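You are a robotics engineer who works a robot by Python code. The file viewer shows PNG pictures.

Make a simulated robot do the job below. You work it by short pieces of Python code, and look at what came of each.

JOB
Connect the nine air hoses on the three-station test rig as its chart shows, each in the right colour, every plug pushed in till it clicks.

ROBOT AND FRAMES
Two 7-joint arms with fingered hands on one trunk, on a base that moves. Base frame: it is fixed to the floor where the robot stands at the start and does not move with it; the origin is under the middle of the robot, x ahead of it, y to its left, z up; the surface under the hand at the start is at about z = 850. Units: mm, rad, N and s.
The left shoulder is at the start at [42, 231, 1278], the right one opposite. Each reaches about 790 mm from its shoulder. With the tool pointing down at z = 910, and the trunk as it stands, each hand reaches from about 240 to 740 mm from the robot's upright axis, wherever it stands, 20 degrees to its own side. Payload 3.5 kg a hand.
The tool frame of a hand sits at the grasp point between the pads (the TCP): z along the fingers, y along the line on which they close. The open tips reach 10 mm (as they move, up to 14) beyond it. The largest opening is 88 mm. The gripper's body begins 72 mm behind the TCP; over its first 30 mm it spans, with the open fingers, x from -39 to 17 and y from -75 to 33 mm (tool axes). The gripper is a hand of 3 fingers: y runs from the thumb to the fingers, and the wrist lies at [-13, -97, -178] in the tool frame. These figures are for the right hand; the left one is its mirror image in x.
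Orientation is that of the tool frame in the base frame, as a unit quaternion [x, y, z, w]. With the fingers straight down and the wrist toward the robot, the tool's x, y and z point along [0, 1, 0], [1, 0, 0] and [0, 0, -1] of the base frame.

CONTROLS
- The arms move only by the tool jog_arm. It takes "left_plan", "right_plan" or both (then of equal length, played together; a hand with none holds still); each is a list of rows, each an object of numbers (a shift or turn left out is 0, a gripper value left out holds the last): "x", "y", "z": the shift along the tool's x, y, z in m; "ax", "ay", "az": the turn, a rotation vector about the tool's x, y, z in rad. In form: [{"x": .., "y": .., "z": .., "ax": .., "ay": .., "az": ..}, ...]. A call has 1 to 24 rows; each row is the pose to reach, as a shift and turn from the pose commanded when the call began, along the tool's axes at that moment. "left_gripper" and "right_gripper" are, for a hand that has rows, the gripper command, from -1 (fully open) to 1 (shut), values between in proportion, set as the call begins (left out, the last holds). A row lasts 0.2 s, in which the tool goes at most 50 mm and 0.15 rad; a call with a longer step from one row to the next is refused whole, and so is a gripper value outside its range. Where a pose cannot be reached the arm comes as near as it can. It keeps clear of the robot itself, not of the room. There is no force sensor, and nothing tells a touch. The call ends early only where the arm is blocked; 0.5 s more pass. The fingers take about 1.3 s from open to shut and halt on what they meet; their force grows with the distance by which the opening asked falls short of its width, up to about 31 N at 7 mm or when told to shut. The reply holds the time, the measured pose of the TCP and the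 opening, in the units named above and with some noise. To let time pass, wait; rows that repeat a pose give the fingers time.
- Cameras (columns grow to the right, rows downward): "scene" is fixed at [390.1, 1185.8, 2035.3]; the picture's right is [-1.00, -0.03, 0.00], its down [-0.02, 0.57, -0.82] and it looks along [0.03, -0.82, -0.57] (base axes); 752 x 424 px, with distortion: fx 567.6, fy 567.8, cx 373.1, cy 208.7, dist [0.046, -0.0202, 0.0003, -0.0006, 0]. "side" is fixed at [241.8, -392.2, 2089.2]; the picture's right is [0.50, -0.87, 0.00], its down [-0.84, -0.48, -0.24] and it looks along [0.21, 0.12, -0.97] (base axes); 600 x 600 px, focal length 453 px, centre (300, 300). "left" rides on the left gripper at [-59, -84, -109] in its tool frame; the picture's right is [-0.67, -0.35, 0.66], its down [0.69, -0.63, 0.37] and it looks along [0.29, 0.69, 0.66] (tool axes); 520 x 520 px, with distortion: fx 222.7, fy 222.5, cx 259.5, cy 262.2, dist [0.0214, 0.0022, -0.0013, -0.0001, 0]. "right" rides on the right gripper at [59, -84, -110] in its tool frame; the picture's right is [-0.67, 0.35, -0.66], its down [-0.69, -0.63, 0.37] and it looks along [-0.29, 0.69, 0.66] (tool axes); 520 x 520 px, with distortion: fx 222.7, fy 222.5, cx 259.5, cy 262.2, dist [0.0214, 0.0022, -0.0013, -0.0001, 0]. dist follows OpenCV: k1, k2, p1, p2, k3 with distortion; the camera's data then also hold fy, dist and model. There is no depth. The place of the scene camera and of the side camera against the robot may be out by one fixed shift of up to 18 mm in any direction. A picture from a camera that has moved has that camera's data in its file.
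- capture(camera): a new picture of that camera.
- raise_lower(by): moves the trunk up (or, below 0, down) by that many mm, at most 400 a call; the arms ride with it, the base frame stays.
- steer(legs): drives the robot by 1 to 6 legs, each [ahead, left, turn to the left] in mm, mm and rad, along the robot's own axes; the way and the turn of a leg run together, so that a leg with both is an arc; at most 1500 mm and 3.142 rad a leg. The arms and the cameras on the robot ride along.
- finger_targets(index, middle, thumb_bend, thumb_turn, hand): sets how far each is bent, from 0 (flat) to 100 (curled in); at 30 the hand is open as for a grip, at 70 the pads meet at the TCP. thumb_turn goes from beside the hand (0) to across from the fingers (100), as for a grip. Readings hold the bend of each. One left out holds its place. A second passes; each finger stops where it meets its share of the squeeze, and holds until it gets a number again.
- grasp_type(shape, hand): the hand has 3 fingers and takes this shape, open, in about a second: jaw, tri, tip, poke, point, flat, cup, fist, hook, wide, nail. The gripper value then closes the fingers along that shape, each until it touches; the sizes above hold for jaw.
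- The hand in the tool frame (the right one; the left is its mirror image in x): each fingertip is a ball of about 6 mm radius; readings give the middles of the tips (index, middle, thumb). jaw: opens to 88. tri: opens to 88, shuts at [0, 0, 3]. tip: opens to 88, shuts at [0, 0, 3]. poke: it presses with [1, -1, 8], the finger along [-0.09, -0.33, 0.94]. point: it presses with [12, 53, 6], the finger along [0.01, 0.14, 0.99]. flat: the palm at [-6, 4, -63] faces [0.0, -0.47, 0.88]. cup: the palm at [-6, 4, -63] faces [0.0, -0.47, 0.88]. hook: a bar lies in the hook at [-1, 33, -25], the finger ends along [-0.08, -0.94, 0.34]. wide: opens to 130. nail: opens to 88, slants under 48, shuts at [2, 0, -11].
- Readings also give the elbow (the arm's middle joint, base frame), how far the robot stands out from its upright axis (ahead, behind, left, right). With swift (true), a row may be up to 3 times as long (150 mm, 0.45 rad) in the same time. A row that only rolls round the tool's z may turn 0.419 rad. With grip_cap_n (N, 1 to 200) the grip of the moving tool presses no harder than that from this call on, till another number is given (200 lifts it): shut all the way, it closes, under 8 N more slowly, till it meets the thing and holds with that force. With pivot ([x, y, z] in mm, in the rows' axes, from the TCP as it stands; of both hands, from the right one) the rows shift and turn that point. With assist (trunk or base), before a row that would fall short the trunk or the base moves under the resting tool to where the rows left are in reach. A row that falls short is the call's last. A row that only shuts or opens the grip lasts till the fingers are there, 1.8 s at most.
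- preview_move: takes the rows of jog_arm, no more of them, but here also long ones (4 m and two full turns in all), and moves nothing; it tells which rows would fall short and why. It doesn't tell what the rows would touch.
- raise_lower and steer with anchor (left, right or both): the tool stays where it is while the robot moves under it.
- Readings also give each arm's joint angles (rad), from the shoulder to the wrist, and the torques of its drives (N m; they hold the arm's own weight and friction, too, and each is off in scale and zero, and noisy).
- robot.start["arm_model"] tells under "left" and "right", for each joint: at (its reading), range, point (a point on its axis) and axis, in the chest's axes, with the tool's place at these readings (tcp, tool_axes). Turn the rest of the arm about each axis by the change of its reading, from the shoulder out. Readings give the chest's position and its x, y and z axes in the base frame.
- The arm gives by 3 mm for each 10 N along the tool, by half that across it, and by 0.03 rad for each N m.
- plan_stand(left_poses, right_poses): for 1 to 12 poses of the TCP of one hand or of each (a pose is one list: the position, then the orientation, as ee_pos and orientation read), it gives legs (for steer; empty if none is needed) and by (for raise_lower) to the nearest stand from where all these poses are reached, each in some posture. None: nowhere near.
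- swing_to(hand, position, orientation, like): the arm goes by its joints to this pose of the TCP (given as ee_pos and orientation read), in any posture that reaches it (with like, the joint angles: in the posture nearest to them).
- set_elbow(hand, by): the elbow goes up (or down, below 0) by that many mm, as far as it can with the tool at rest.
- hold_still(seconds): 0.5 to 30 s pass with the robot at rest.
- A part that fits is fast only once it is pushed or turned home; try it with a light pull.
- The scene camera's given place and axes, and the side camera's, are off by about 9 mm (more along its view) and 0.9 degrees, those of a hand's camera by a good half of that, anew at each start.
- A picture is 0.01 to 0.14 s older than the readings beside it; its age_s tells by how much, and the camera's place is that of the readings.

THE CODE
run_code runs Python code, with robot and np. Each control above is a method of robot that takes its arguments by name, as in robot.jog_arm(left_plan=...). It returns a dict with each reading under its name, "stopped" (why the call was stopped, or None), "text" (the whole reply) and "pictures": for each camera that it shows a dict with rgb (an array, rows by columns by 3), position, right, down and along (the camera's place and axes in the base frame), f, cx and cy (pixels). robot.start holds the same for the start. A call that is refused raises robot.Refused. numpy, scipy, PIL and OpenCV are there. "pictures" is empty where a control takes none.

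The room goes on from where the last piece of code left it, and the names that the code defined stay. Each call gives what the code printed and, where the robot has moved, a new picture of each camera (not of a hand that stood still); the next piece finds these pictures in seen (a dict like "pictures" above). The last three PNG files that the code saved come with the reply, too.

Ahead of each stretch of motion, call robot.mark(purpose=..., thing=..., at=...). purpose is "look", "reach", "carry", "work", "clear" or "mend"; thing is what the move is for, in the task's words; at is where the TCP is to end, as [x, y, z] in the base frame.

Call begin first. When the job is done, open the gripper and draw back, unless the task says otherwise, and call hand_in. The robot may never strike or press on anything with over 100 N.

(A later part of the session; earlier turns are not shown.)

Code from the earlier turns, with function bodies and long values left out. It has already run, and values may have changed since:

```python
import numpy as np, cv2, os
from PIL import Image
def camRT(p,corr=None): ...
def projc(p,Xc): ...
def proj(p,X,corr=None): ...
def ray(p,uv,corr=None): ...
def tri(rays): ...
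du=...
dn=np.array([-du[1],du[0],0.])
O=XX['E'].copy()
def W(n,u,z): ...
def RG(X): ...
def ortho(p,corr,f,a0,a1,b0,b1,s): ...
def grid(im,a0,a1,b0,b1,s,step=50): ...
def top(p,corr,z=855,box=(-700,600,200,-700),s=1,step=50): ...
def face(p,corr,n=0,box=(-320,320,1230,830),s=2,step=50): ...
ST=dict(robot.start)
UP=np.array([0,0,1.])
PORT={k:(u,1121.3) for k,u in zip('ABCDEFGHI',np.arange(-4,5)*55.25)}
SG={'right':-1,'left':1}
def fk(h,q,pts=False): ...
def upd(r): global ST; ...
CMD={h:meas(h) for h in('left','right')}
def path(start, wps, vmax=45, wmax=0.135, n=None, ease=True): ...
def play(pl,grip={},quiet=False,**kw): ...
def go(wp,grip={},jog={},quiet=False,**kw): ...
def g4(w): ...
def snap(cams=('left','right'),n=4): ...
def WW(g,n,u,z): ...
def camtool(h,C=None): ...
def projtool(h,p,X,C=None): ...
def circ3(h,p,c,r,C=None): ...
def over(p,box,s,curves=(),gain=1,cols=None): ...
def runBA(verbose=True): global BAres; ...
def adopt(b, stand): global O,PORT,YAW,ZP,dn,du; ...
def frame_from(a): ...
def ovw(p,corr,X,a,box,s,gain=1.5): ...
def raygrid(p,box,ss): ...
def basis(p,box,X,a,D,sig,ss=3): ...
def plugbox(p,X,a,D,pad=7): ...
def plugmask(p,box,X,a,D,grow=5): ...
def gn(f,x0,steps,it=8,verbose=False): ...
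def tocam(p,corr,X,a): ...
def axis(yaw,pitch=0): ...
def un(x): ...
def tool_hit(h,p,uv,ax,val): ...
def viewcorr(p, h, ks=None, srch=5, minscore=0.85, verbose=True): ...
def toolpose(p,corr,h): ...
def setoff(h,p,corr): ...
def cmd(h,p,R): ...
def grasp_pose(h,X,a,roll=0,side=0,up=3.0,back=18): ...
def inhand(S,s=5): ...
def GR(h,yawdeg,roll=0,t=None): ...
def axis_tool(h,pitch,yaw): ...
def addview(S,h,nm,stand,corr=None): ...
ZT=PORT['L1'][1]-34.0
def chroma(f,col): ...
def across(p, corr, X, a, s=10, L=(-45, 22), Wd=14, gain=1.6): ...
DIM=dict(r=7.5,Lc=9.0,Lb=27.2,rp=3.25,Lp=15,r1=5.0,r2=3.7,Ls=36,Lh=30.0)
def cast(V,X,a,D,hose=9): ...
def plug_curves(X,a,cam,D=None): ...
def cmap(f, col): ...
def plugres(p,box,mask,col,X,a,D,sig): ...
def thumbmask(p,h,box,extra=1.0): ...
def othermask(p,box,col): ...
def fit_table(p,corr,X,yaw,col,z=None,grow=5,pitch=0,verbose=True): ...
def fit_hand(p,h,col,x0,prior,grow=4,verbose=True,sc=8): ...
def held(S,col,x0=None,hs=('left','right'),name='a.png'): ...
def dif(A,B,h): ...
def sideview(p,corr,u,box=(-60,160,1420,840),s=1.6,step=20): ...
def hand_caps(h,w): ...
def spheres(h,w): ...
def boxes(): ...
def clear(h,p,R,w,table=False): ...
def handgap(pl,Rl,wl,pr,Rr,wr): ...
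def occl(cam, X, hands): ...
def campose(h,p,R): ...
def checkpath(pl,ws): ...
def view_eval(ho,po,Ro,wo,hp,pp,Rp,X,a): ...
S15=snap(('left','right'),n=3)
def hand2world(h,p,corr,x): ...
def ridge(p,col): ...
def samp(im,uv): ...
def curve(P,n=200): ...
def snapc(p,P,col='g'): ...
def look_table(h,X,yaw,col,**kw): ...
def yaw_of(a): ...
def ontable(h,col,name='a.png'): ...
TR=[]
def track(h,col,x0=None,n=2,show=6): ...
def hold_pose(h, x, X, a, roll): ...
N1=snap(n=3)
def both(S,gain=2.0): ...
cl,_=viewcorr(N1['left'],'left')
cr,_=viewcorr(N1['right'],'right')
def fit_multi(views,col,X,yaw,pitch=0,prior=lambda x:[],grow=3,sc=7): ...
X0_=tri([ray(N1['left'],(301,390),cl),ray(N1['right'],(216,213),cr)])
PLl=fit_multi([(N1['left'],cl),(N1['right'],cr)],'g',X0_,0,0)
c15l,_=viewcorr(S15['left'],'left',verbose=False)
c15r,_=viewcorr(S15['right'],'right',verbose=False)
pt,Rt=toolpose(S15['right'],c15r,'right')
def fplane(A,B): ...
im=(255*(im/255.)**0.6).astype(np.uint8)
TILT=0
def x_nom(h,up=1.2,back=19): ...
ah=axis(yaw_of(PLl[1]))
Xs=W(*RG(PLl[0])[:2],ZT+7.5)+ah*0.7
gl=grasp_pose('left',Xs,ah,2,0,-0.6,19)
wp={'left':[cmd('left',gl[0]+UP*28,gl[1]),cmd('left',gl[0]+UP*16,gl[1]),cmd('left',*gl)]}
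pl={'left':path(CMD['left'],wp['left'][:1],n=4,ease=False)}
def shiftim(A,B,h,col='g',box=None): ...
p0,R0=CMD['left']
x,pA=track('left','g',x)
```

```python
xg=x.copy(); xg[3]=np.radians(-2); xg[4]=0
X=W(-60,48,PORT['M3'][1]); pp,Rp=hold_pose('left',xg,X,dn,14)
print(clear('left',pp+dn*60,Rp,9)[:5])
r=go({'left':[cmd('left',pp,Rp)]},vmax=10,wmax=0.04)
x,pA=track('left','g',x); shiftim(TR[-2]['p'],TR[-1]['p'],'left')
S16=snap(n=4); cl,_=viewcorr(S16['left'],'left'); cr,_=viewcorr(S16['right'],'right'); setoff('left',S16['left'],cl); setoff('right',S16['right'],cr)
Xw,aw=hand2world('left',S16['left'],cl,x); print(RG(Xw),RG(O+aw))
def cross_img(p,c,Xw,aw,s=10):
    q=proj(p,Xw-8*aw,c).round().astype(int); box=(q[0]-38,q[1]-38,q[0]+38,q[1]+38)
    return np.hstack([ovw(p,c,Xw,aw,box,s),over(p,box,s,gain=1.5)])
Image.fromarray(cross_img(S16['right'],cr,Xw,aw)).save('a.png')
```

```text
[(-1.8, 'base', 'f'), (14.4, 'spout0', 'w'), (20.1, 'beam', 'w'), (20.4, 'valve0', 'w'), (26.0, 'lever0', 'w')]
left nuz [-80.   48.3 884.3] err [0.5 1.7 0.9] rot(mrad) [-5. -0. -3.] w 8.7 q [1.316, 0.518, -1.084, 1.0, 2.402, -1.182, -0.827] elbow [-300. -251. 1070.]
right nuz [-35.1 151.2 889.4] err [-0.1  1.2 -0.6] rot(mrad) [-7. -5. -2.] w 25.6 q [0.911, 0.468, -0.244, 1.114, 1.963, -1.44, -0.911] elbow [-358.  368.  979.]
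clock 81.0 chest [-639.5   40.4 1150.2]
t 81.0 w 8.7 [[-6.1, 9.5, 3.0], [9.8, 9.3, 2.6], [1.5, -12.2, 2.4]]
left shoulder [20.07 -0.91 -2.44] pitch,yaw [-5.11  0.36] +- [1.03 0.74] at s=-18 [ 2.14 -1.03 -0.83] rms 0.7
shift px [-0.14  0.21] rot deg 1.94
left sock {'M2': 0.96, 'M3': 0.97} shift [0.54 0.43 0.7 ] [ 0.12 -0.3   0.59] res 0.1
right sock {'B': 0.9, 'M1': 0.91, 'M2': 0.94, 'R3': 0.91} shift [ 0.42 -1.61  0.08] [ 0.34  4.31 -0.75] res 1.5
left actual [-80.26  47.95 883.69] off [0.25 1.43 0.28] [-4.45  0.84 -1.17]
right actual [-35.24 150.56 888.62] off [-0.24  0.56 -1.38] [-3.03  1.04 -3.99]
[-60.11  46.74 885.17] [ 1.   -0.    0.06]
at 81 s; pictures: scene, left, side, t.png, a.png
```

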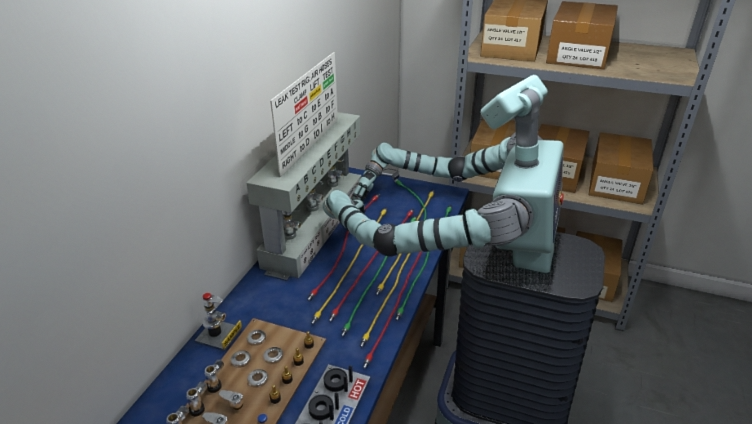

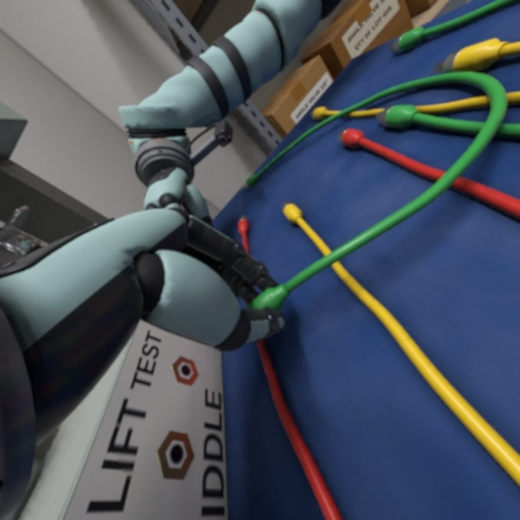

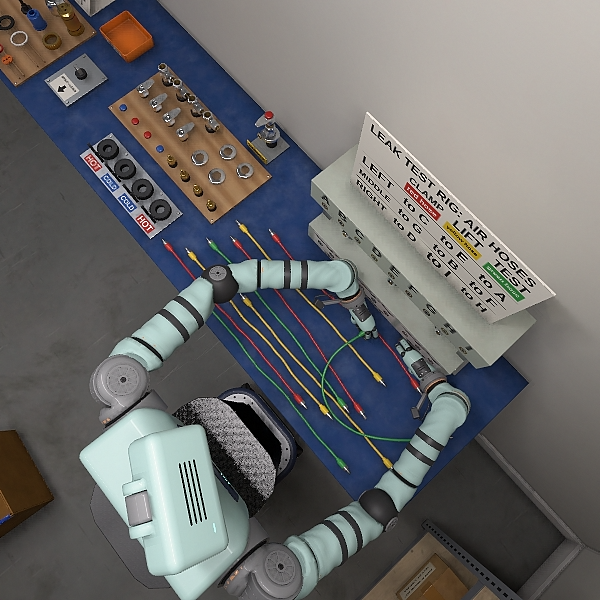

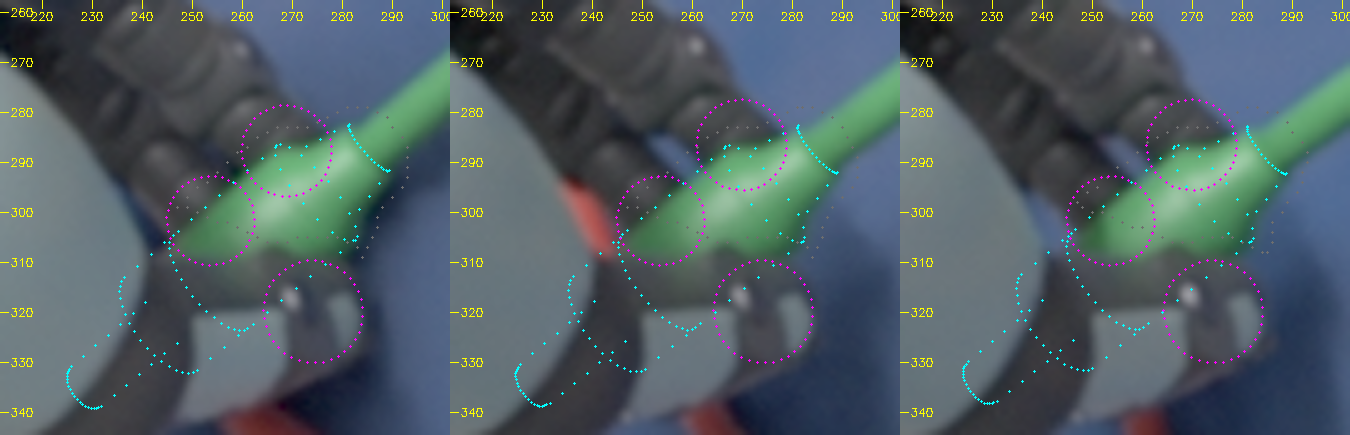

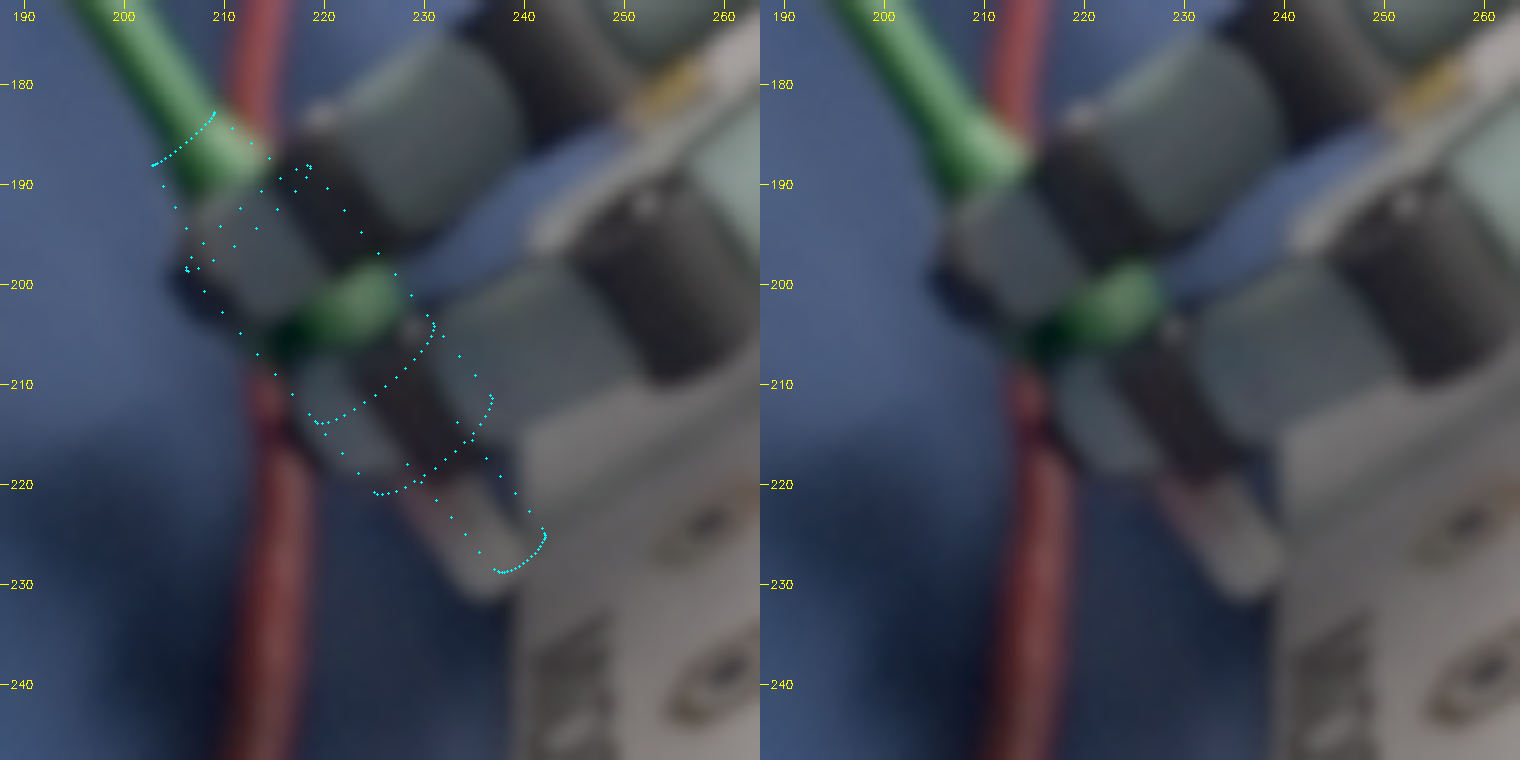

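```python
def across2(p,corr,X,a,s=14,L=(-50,22),Wd=13,gain=1.7):
    im=across(p,corr,X,a,s,L,Wd,gain).copy(); f=lambda A,B:(int(round((A-L[0])*s)),int(round((Wd-B)*s)))
    for A in range(L[0],L[1],2):
        r_=np.interp(A,[-36.1,-36,-30,-27.2,0,0.01,14,15,15.1],[3,3.7,5,7.5,7.5,3.25,3.25,2.3,0])
        for sg in(1,-1): cv2.circle(im,f(A,sg*r_),1,(0,255,255),-1)
    for B in np.arange(-2,2.1,1): cv2.circle(im,f(15,B),1,(0,255,255),-1)
    return im
cr,o=viewcorr(S16['right'],'right',minscore=0.8,srch=4)
print({k:np.round(f['off'],1) for k,f in o.items()})
Image.fromarray(np.vstack([across2(S16['right'],cr,Xw,aw),across2(S16['left'],cl,Xw,aw)])).save('a.png')
Image.fromarray(face(S16['right'],cr,0,(-240,280,1180,840),2.6,20)).save('b.png')
```

```text
right sock {'B': 0.9, 'M1': 0.91, 'M2': 0.94, 'R3': 0.91} shift [ 0.42 -1.61  0.08] [ 0.34  4.31 -0.75] res 1.5
{'B': array([-0.7, -0.9]), 'M1': array([-1.6, -2.1]), 'M2': array([-0.3, -1.6]), 'R3': array([ 1.4, -0.8])}
at 81 s; pictures: a.png, b.png
```

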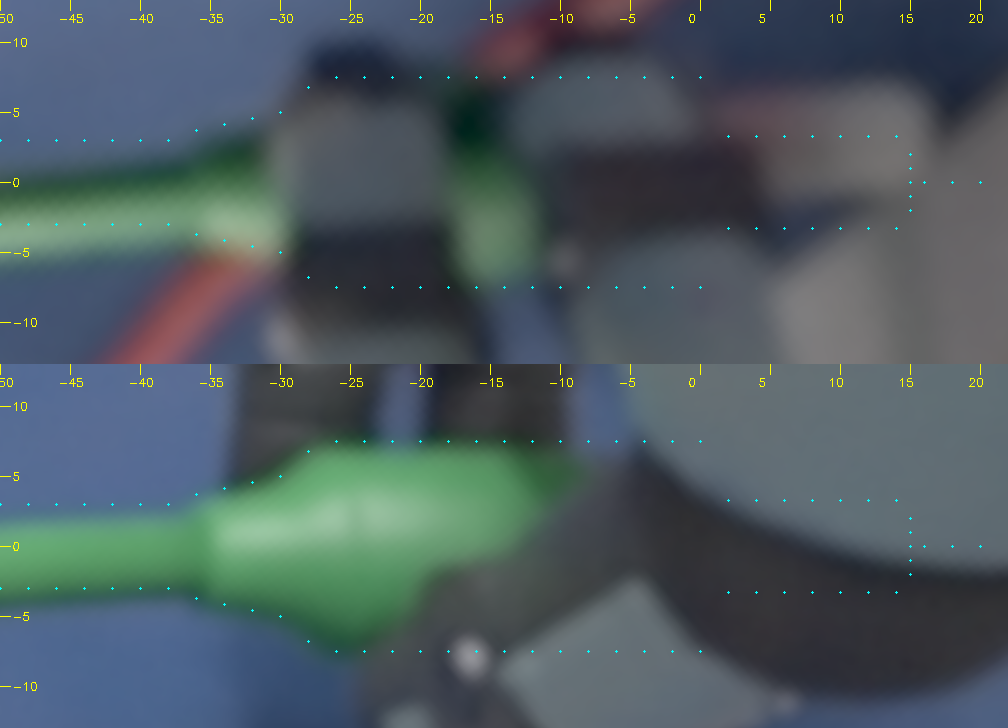

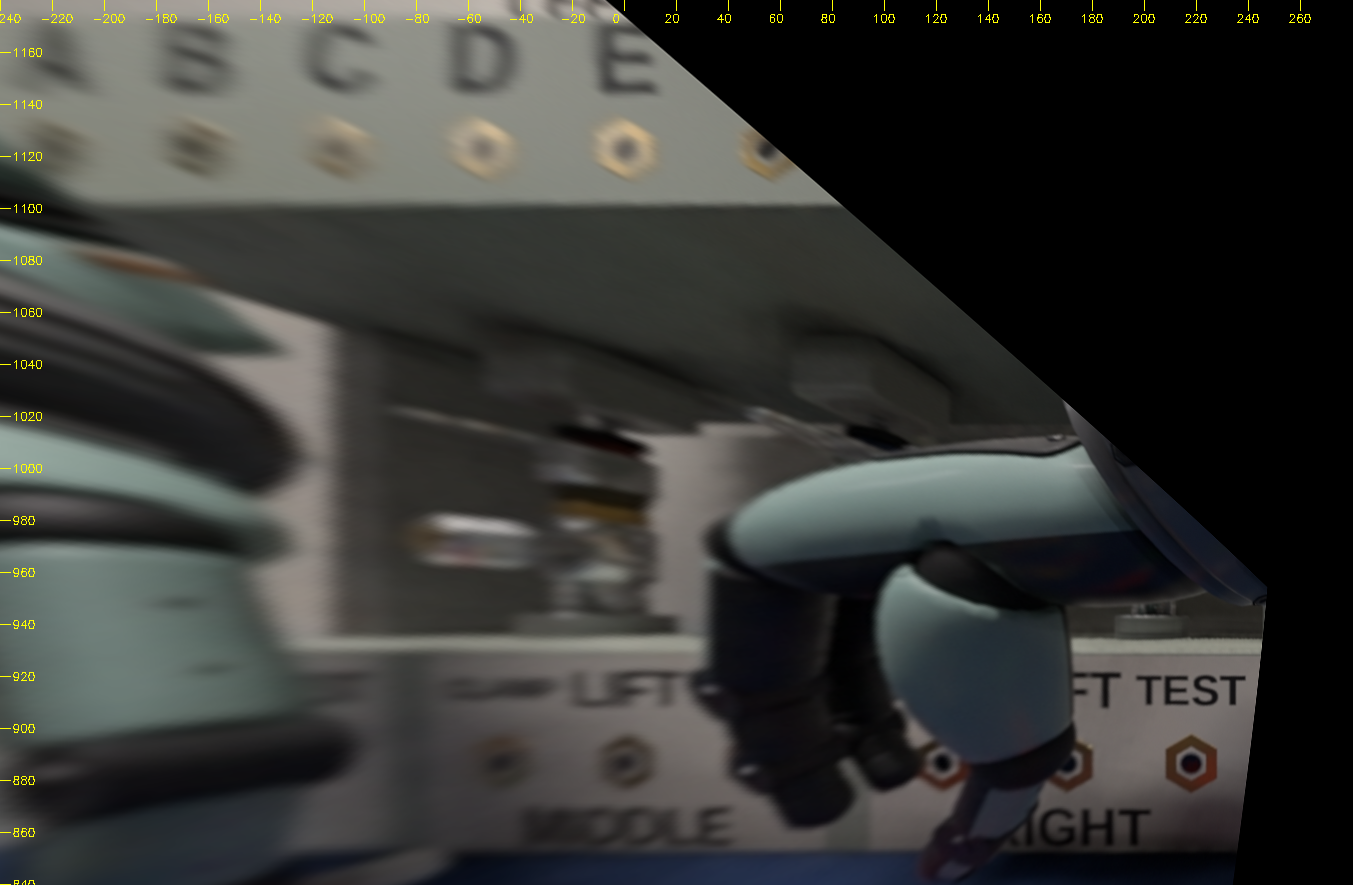

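```python
def refine(X,a,obsv):
    # obsv: list of (pic,corr,[(s,B),...]) offsets read in the across-pictures made with X,a
    _,e1,e2=frame_from(a); A=[];b_=[]
    for p,c,lst in obsv:
        R,t=camRT(p,c); e=np.cross(a,t-X); e/=np.linalg.norm(e)
        for s,B in lst: A.append([e@e1,e@e2,s*(e@e1),s*(e@e2)]); b_.append(B)
    v=np.linalg.lstsq(np.array(A),np.array(b_),rcond=None)[0]
    a2=a+v[2]*e1+v[3]*e2; return X+v[0]*e1+v[1]*e2,a2/np.linalg.norm(a2)
X2,a2=refine(Xw,aw,[(S16['right'],cr,[(-33,-1.0),(12,2.85)]),(S16['left'],cl,[(-26,-0.2),(-45,-0.55)])])
def world2hand(h,p,corr,X,a):
    pt,Rt=toolpose(p,corr,h); v=Rt.T@a; return np.r_[Rt.T@(X-pt),np.arctan2(v[2],SG[h]*v[0]),np.arcsin(v[1])]
X2=X2+a2*1.0
x2=world2hand('left',S16['left'],cl,X2,a2); print(RG(X2),RG(O+a2),RG(X2+15*a2),x2[:3],np.degrees(x2[3:]),x2[:3]-19*axis_tool('left',*x2[3:]))
Sd=snap(('side',),6)['side']; cs,_=viewcorr(Sd,'side',minscore=0.8)
q=proj(Sd,X2,cs).round().astype(int); box=(q[0]-28,q[1]-22,q[0]+22,q[1]+28)
Image.fromarray(np.hstack([ovw(Sd,cs,X2,a2,box,14),over(Sd,box,14,gain=1.5)])).save('a.png')
```

```text
[-59.04  48.85 883.84] [ 1.    0.1  -0.01] [-44.11  50.32 883.76] [21.21  0.8  -0.67] [-0.35  5.08] [ 2.29 -0.88 -0.56]
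side sock {'A': 0.82, 'C': 0.83, 'D': 0.84, 'E': 0.82, 'F': 0.82, 'H': 0.83, 'I': 0.83, 'L1': 0.82, 'L2': 0.81, 'M2': 0.83, 'M3': 0.81, 'R2': 0.87} shift [-0.09 -0.03  0.47] [-0.15  0.43  0.74] res 1.6
at 81 s; pictures: a.png
```

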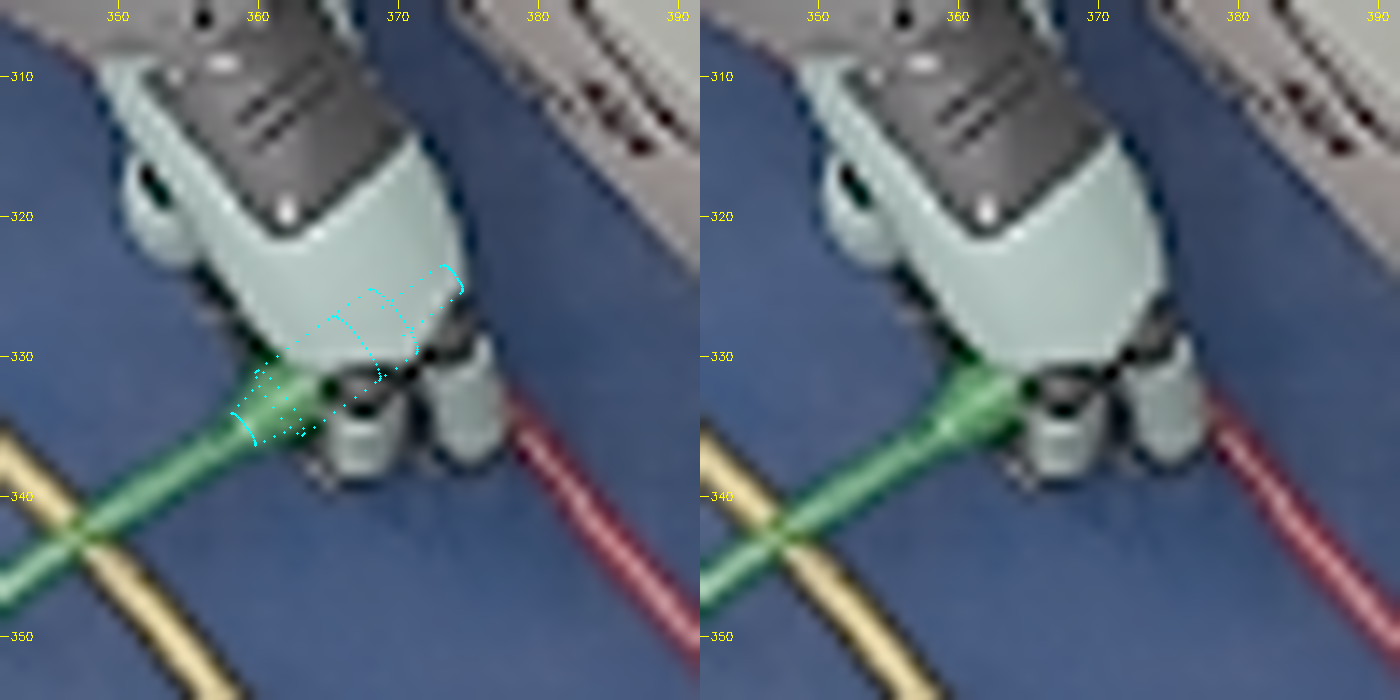

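```python
HX={'left':x2.copy()}
def port_pose(h,k,gap,roll,d=(0,0)):
    # gap: pin tip's distance before the face (negative: inside)
    u,z=PORT[k]; return hold_pose(h,HX[h],W(-15-gap,u+d[0],z+d[1]),dn,roll)
def plug_now(h,other=None,n=3):
    p=snap((h,),n)[h]; c,o=viewcorr(p,h); setoff(h,p,c); X,a=hand2world(h,p,c,HX[h]); print('tip',RG(X+15*a),'axis deg',np.degrees(RG(O+a)[1:]))
    return p,c,X,a
pp,Rp=port_pose('left','M3',4,14); print(clear('left',pp+dn*19,Rp,9)[:4])
robot.mark(purpose='carry',thing='green hose to MIDDLE TEST',at=[float(v) for v in pp])
r=go({'left':[cmd('left',pp,Rp)]},vmax=10,wmax=0.03)
p,c,Xw,aw=plug_now('left'); shiftim(S16['left'],p,'left')
q=snap(('right',),4)['right']; cr,_=viewcorr(q,'right')
Image.fromarray(np.vstack([across2(q,cr,Xw,aw,L=(-50,35)),across2(p,c,Xw,aw,L=(-50,35))])).save('a.png')
Image.fromarray(cross_img(q,cr,Xw+10*aw,aw)[:,760:]).save('b.png')
```

```text
[(-1.4, 'base', 'f'), (20.9, 'beam', 'w'), (23.5, 'spout0', 'w'), (30.7, 'valve0', 'w')]
left nuz [-40.5  48.7 886.3] err [-0.1  1.   0.5] rot(mrad) [-1. -1. -1.] w 8.7 q [1.374, 0.415, -1.054, 0.75, 2.402, -1.201, -0.857] elbow [-291. -219. 1074.]
right nuz [-35.2 151.4 889.4] err [-0.2  1.4 -0.6] rot(mrad) [-7. -5. -2.] w 25.6 q [0.911, 0.468, -0.244, 1.115, 1.963, -1.44, -0.911] elbow [-358.  368.  979.]
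clock 82.7 chest [-639.4   40.5 1150.2]
left sock {'M2': 0.95} shift [0.45 0.5  0.82] [ 0.37 -0.49  0.39] res 0.1
left actual [-40.08  49.07 885.42] off [ 0.38  1.32 -0.36] [1.58 1.51 0.59]
tip [ -3.88  47.83 885.72] axis deg [-0.1   0.04]
shift px [-0.42  0.42] rot deg 2.76
right sock {'B': 0.9, 'L1': 0.91, 'R3': 0.91} shift [ 0.53 -1.42  0.32] [1.16 1.93 0.95] res 1.6
at 83 s; pictures: scene, left, side, a.png, b.png
```

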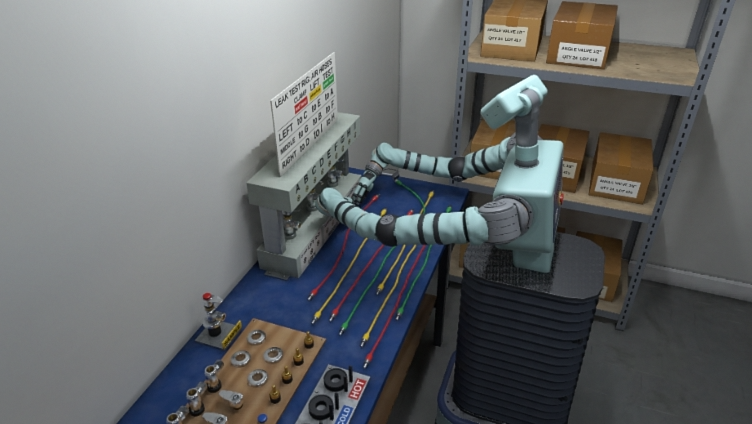

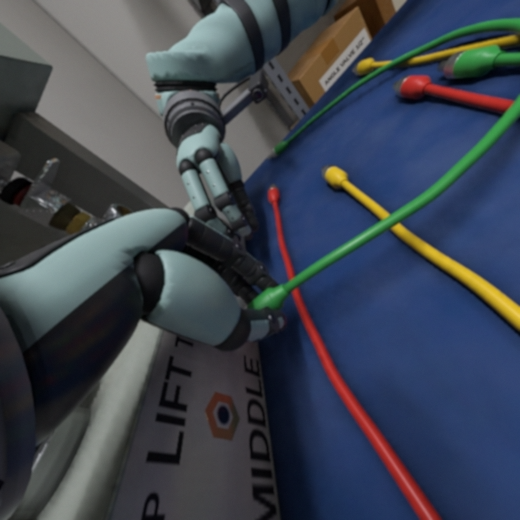

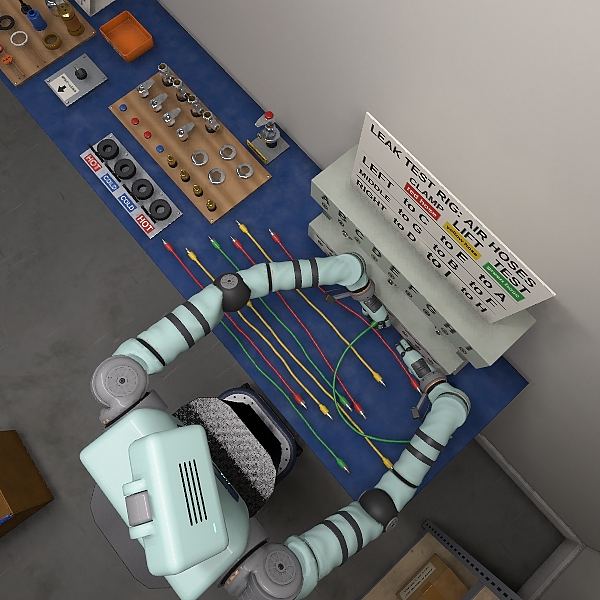

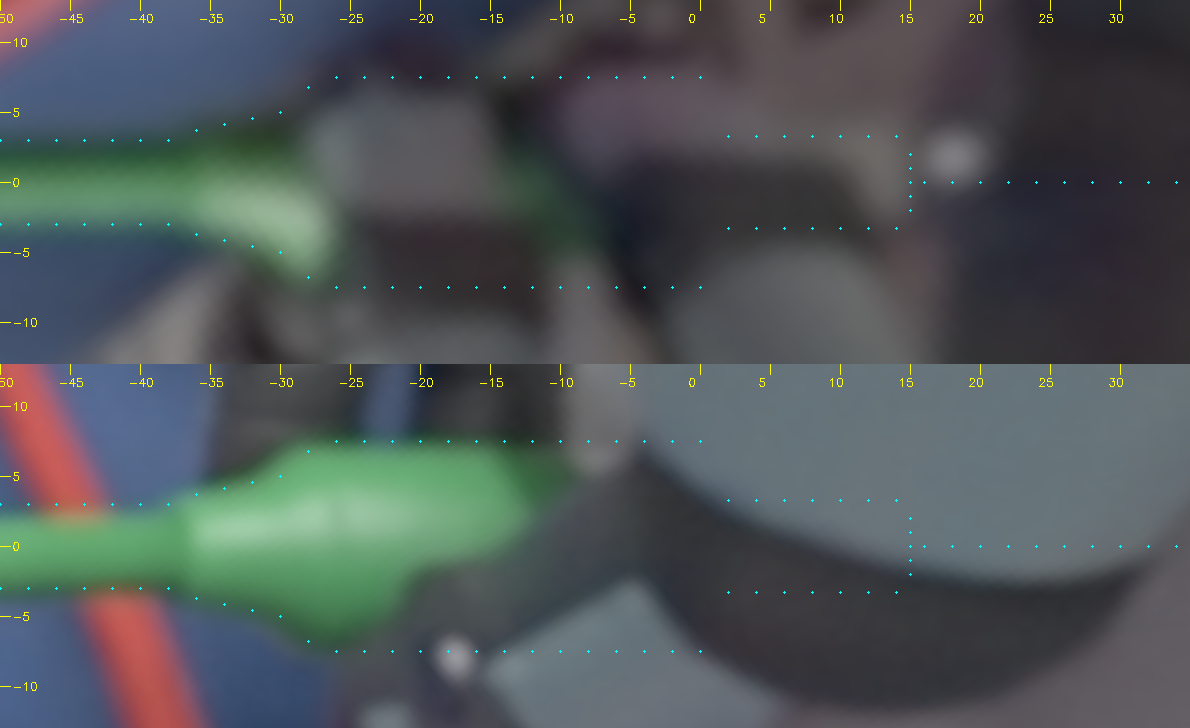

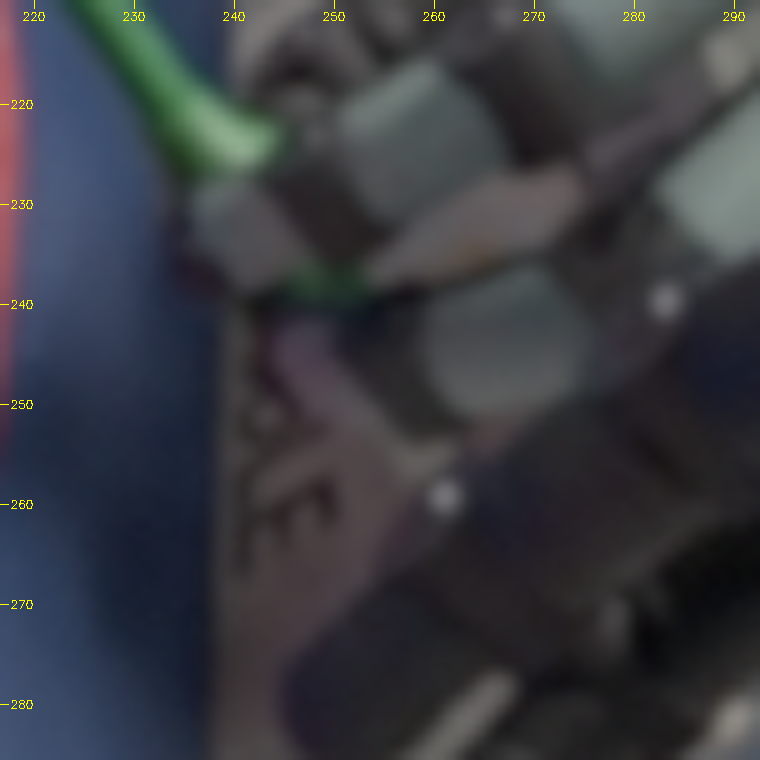

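```python
import inspect,time
S=snap(('left','right','side','scene'),3)
Image.fromarray(np.hstack([S['left']['rgb'],S['right']['rgb']])).resize((1560,780),Image.LANCZOS).save('a.png')
Image.fromarray(S['side']['rgb']).resize((1200,1200),Image.LANCZOS).save('b.png')
p,c,X,a=plug_now('left')
```

```text
left sock {'M2': 0.95} shift [0.45 0.51 0.82] [ 0.37 -0.49  0.39] res 0.1
left actual [-40.08  49.07 885.42] off [ 0.38  1.32 -0.36] [1.58 1.51 0.59]
tip [ -3.88  47.83 885.72] axis deg [-0.1   0.04]
at 83 s; pictures: a.png, b.png
```

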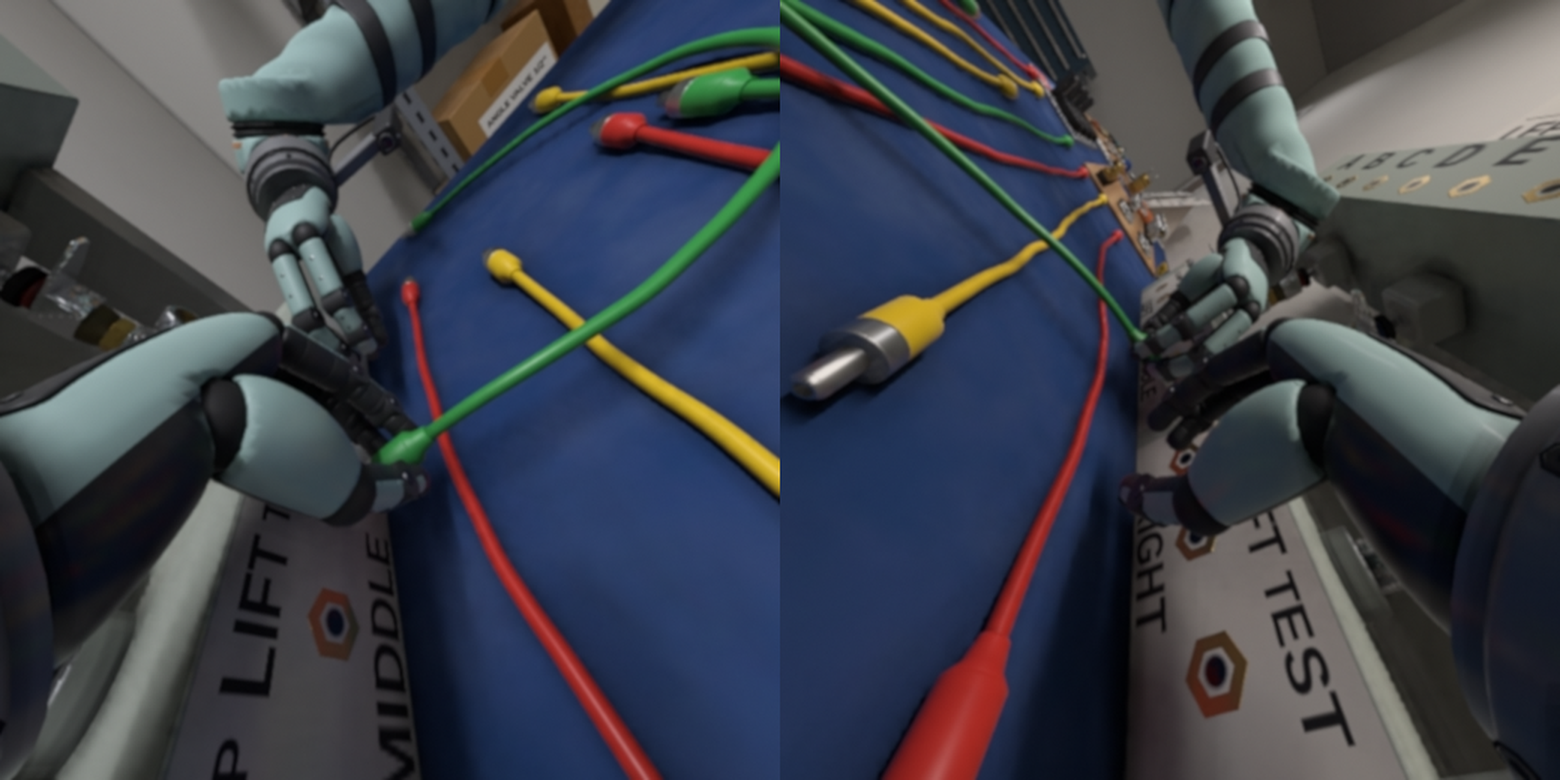

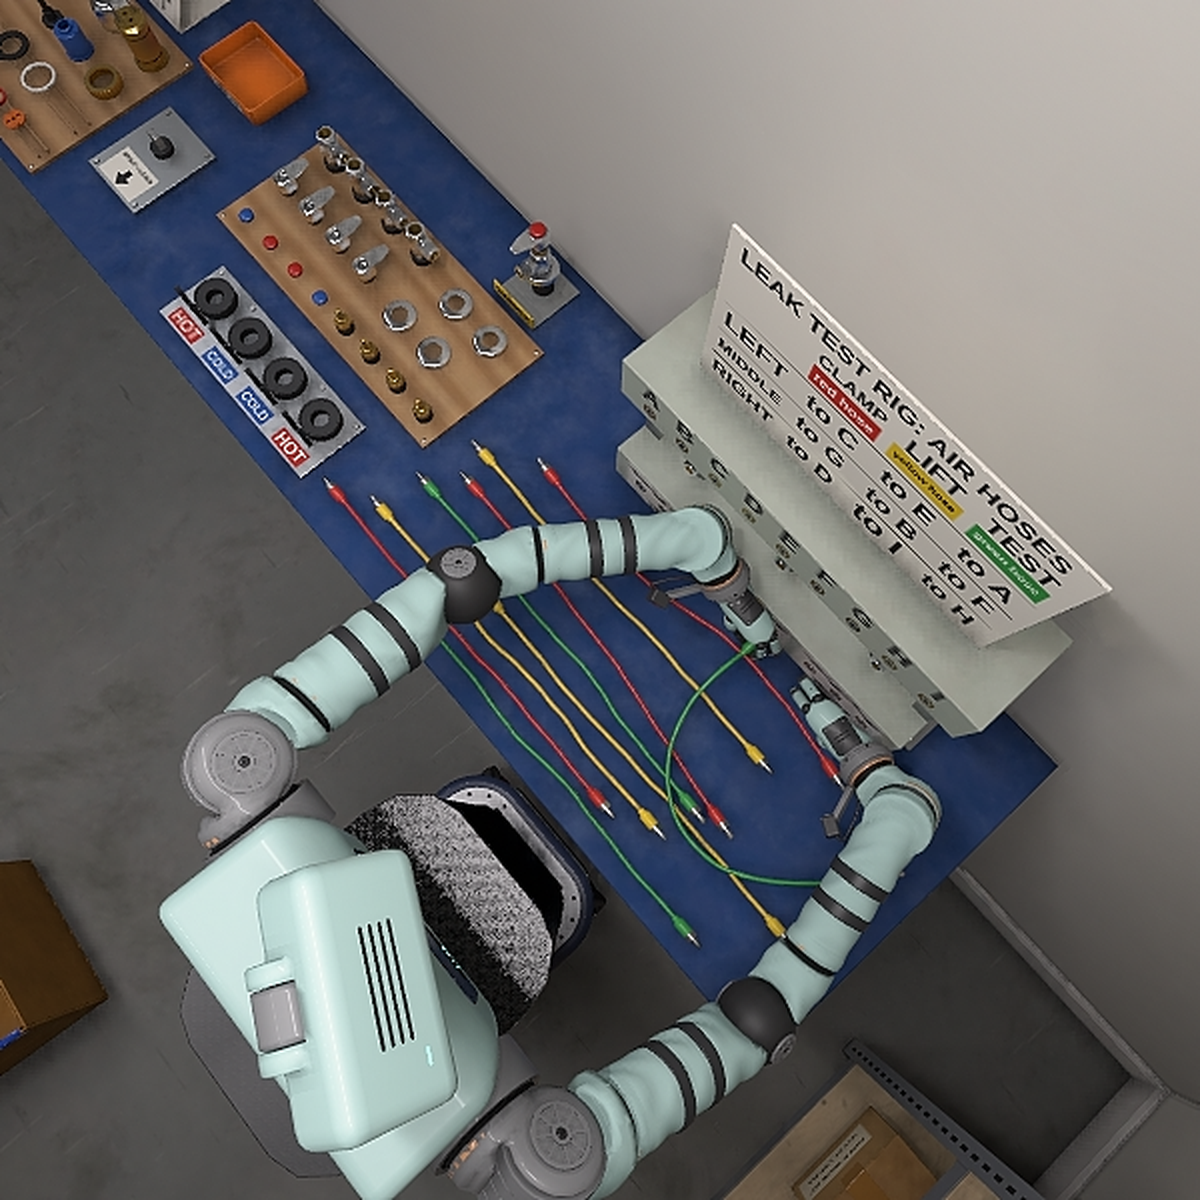

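```python
x0,p0=track('left','g',HX['left'])
pp=port_pose('left','M3',-4,14)
robot.mark(purpose='work',thing='green hose plug into MIDDLE TEST port',at=[float(v) for v in port_pose('left','M3',-15,14)[0]])
r=go({'left':[cmd('left',*port_pose('left','M3',2,14)),cmd('left',*pp)]},vmax=2.5,wmax=0.03)
x1,p1=track('left','g',x0)
p,c,X,a=plug_now('left')
S=snap(('right',),3); c2,_=viewcorr(S['right'],'right')
Image.fromarray(cross_img(S['right'],c2,X,a)).save('a.png')
```

```text
t 82.7 w 8.7 [[-6.1, 9.5, 3.0], [9.8, 9.3, 2.6], [1.5, -12.2, 2.4]]
left shoulder [20.27 -1.08 -2.87] pitch,yaw [-5.68 -0.02] +- [0.92 0.69] at s=-18 [ 2.36 -1.07 -1.09] rms 0.72
left nuz [-33.8  50.4 885.9] err [-1.2  2.5 -0.5] rot(mrad) [-2.  3. -0.] w 8.3 q [1.391, 0.372, -1.03, 0.649, 2.429, -1.248, -0.897] elbow [-292. -203. 1076.]
right nuz [-36.5 151.5 889.1] err [-1.5  1.5 -0.9] rot(mrad) [-5. -3. -2.] w 25.6 q [0.913, 0.468, -0.244, 1.112, 1.963, -1.44, -0.913] elbow [-358.  368.  979.]
clock 84.2 chest [-641.2   41.7 1148.3]
t 84.2 w 8.3 [[-3.7, 8.8, 4.7], [9.8, 9.3, 2.6], [0.2, -11.9, 1.6]]
left shoulder [19.62 -1.34 -1.57] pitch,yaw [-1.42 -0.78] +- [0.85 0.64] at s=-18 [ 1.63 -1.1  -1.13] rms 0.72
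left sock {'M2': 0.95} shift [ 0.08 -0.2  -0.03] [-0.18 -0.02 -0.01] res 0.0
left actual [-33.1   50.15 886.57] off [-0.51  2.29  0.15] [-1.48  0.01 -0.91]
tip [  3.11  49.03 886.78] axis deg [ 0.09 -0.09]
right sock {'B': 0.92, 'L1': 0.93, 'L2': 0.92, 'R3': 0.93} shift [ 0.71 -1.66  0.25] [1.2  0.6  1.55] res 1.7
at 84 s; pictures: scene, left, side, t.png, a.png
```

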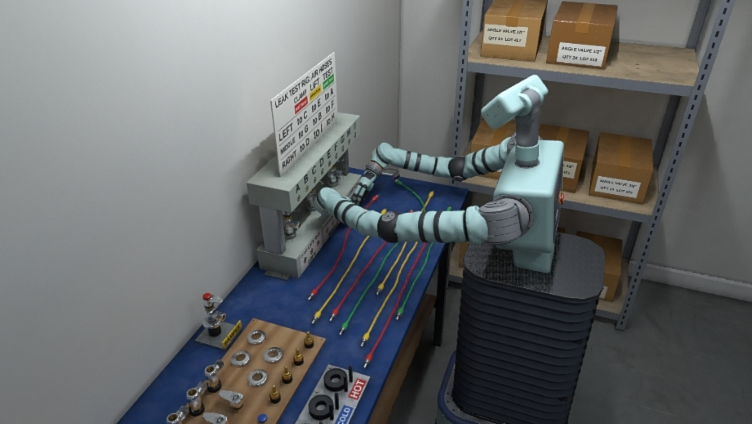

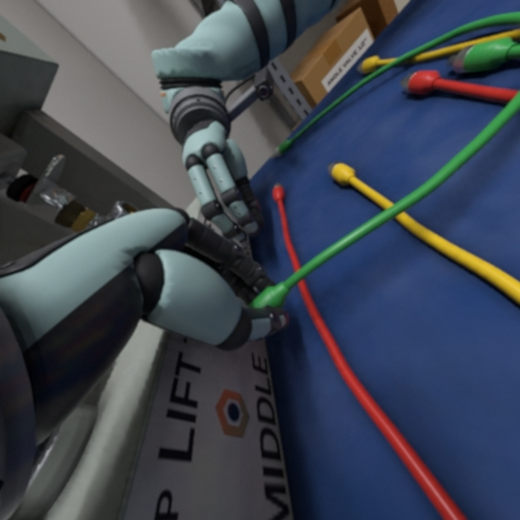

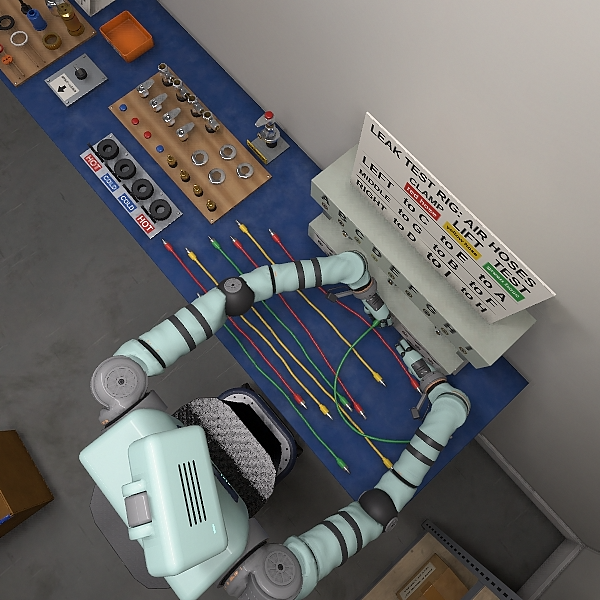

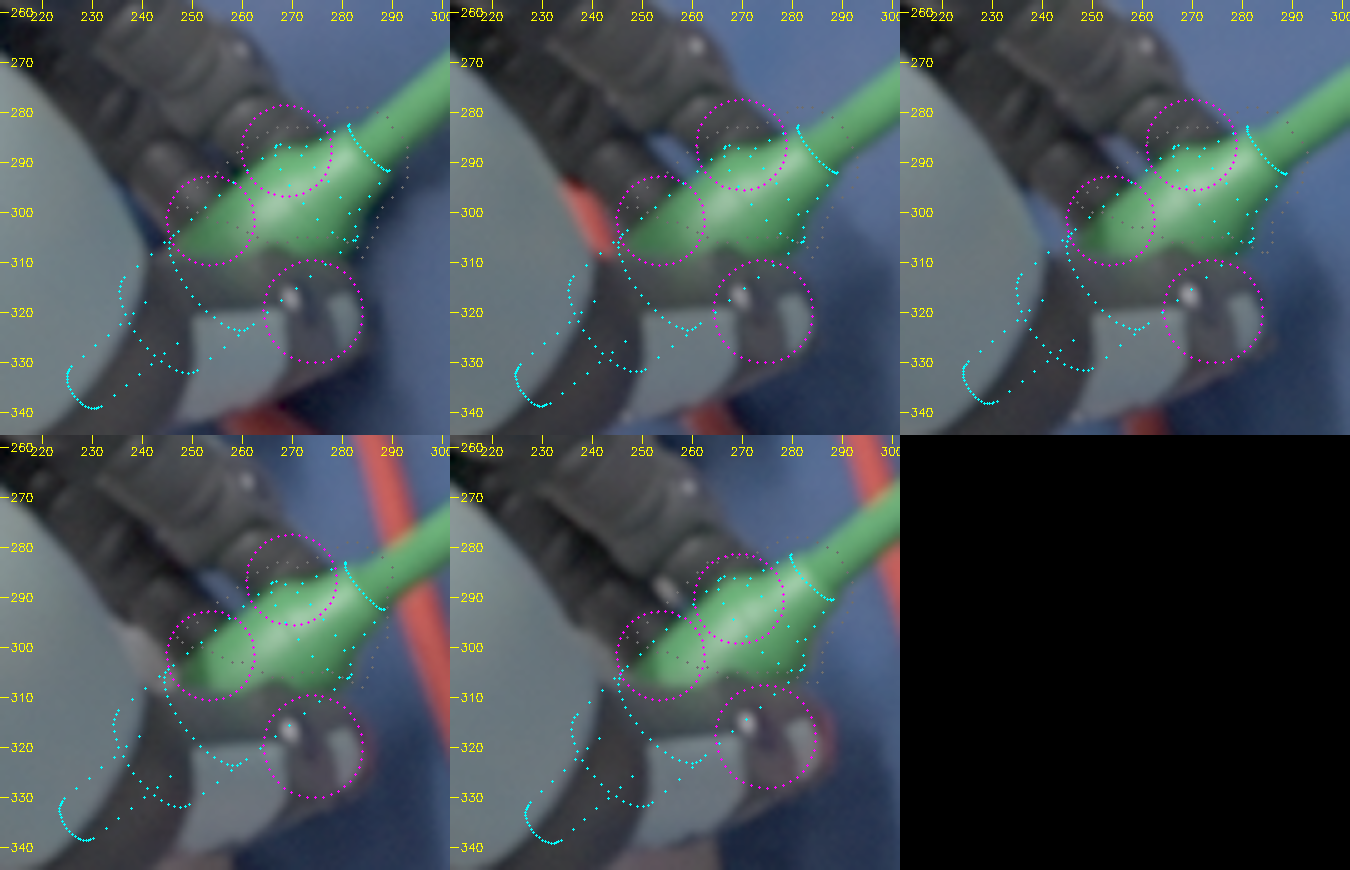

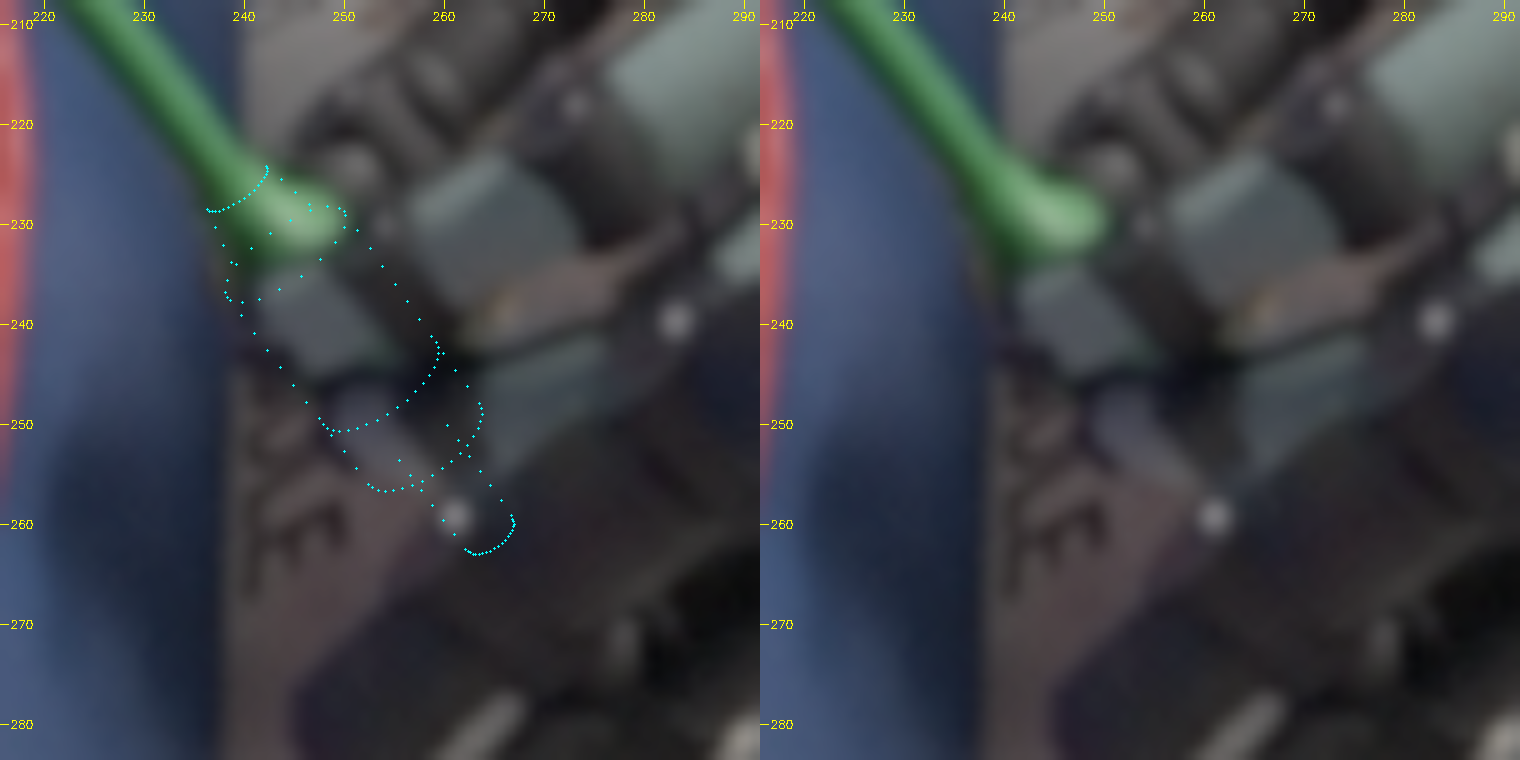

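```python
def tq(p,h): 
    A=np.array([r[h+'_joint torques'] for r in p['rs']]); return A.mean(0),A.std(0)
print(tq(p0,'left')); print(tq(p1,'left'))
p=snap(('left',),8)['left']; print(tq(p,'left')); print([r['left_fingertips'] for r in p['rs']][:3], ST['left_bend'])
A=over(p0,(200,240,310,350),7,gain=1.8); B=over(p,(200,240,310,350),7,gain=1.8)
Image.fromarray(np.hstack([A,B])).save('a.png')
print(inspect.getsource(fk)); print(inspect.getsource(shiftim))
```

```text
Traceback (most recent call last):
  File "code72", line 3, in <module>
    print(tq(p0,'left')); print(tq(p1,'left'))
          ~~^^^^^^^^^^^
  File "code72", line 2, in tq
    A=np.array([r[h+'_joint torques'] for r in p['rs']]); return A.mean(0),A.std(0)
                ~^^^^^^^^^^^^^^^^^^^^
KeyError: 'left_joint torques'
at 84 s; pictures: none, as the robot has not moved
```

```python
print(p0['st']['left_joint torques'],ST['left_joint torques'],ST['left_bend'],p0['st']['left_bend']); print(p0['rs'][0].keys())
p=snap(('left',),8)['left']
A=over(p0,(200,240,310,350),7,gain=1.8); B=over(p,(200,240,310,350),7,gain=1.8)
Image.fromarray(np.hstack([A,B])).save('a.png')
```

```text
[14.44, 3.03, 5.6, 1.61, 0.52, 0.23, 0.0] [15.62, 4.64, 5.69, -0.42, 0.03, 0.57, -0.29] [67.0, 67.0, 65.0, 100.0] [68.0, 67.0, 65.0, 100.0]
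dict_keys(['stopped', 'taken'])
at 84 s; pictures: a.png
```

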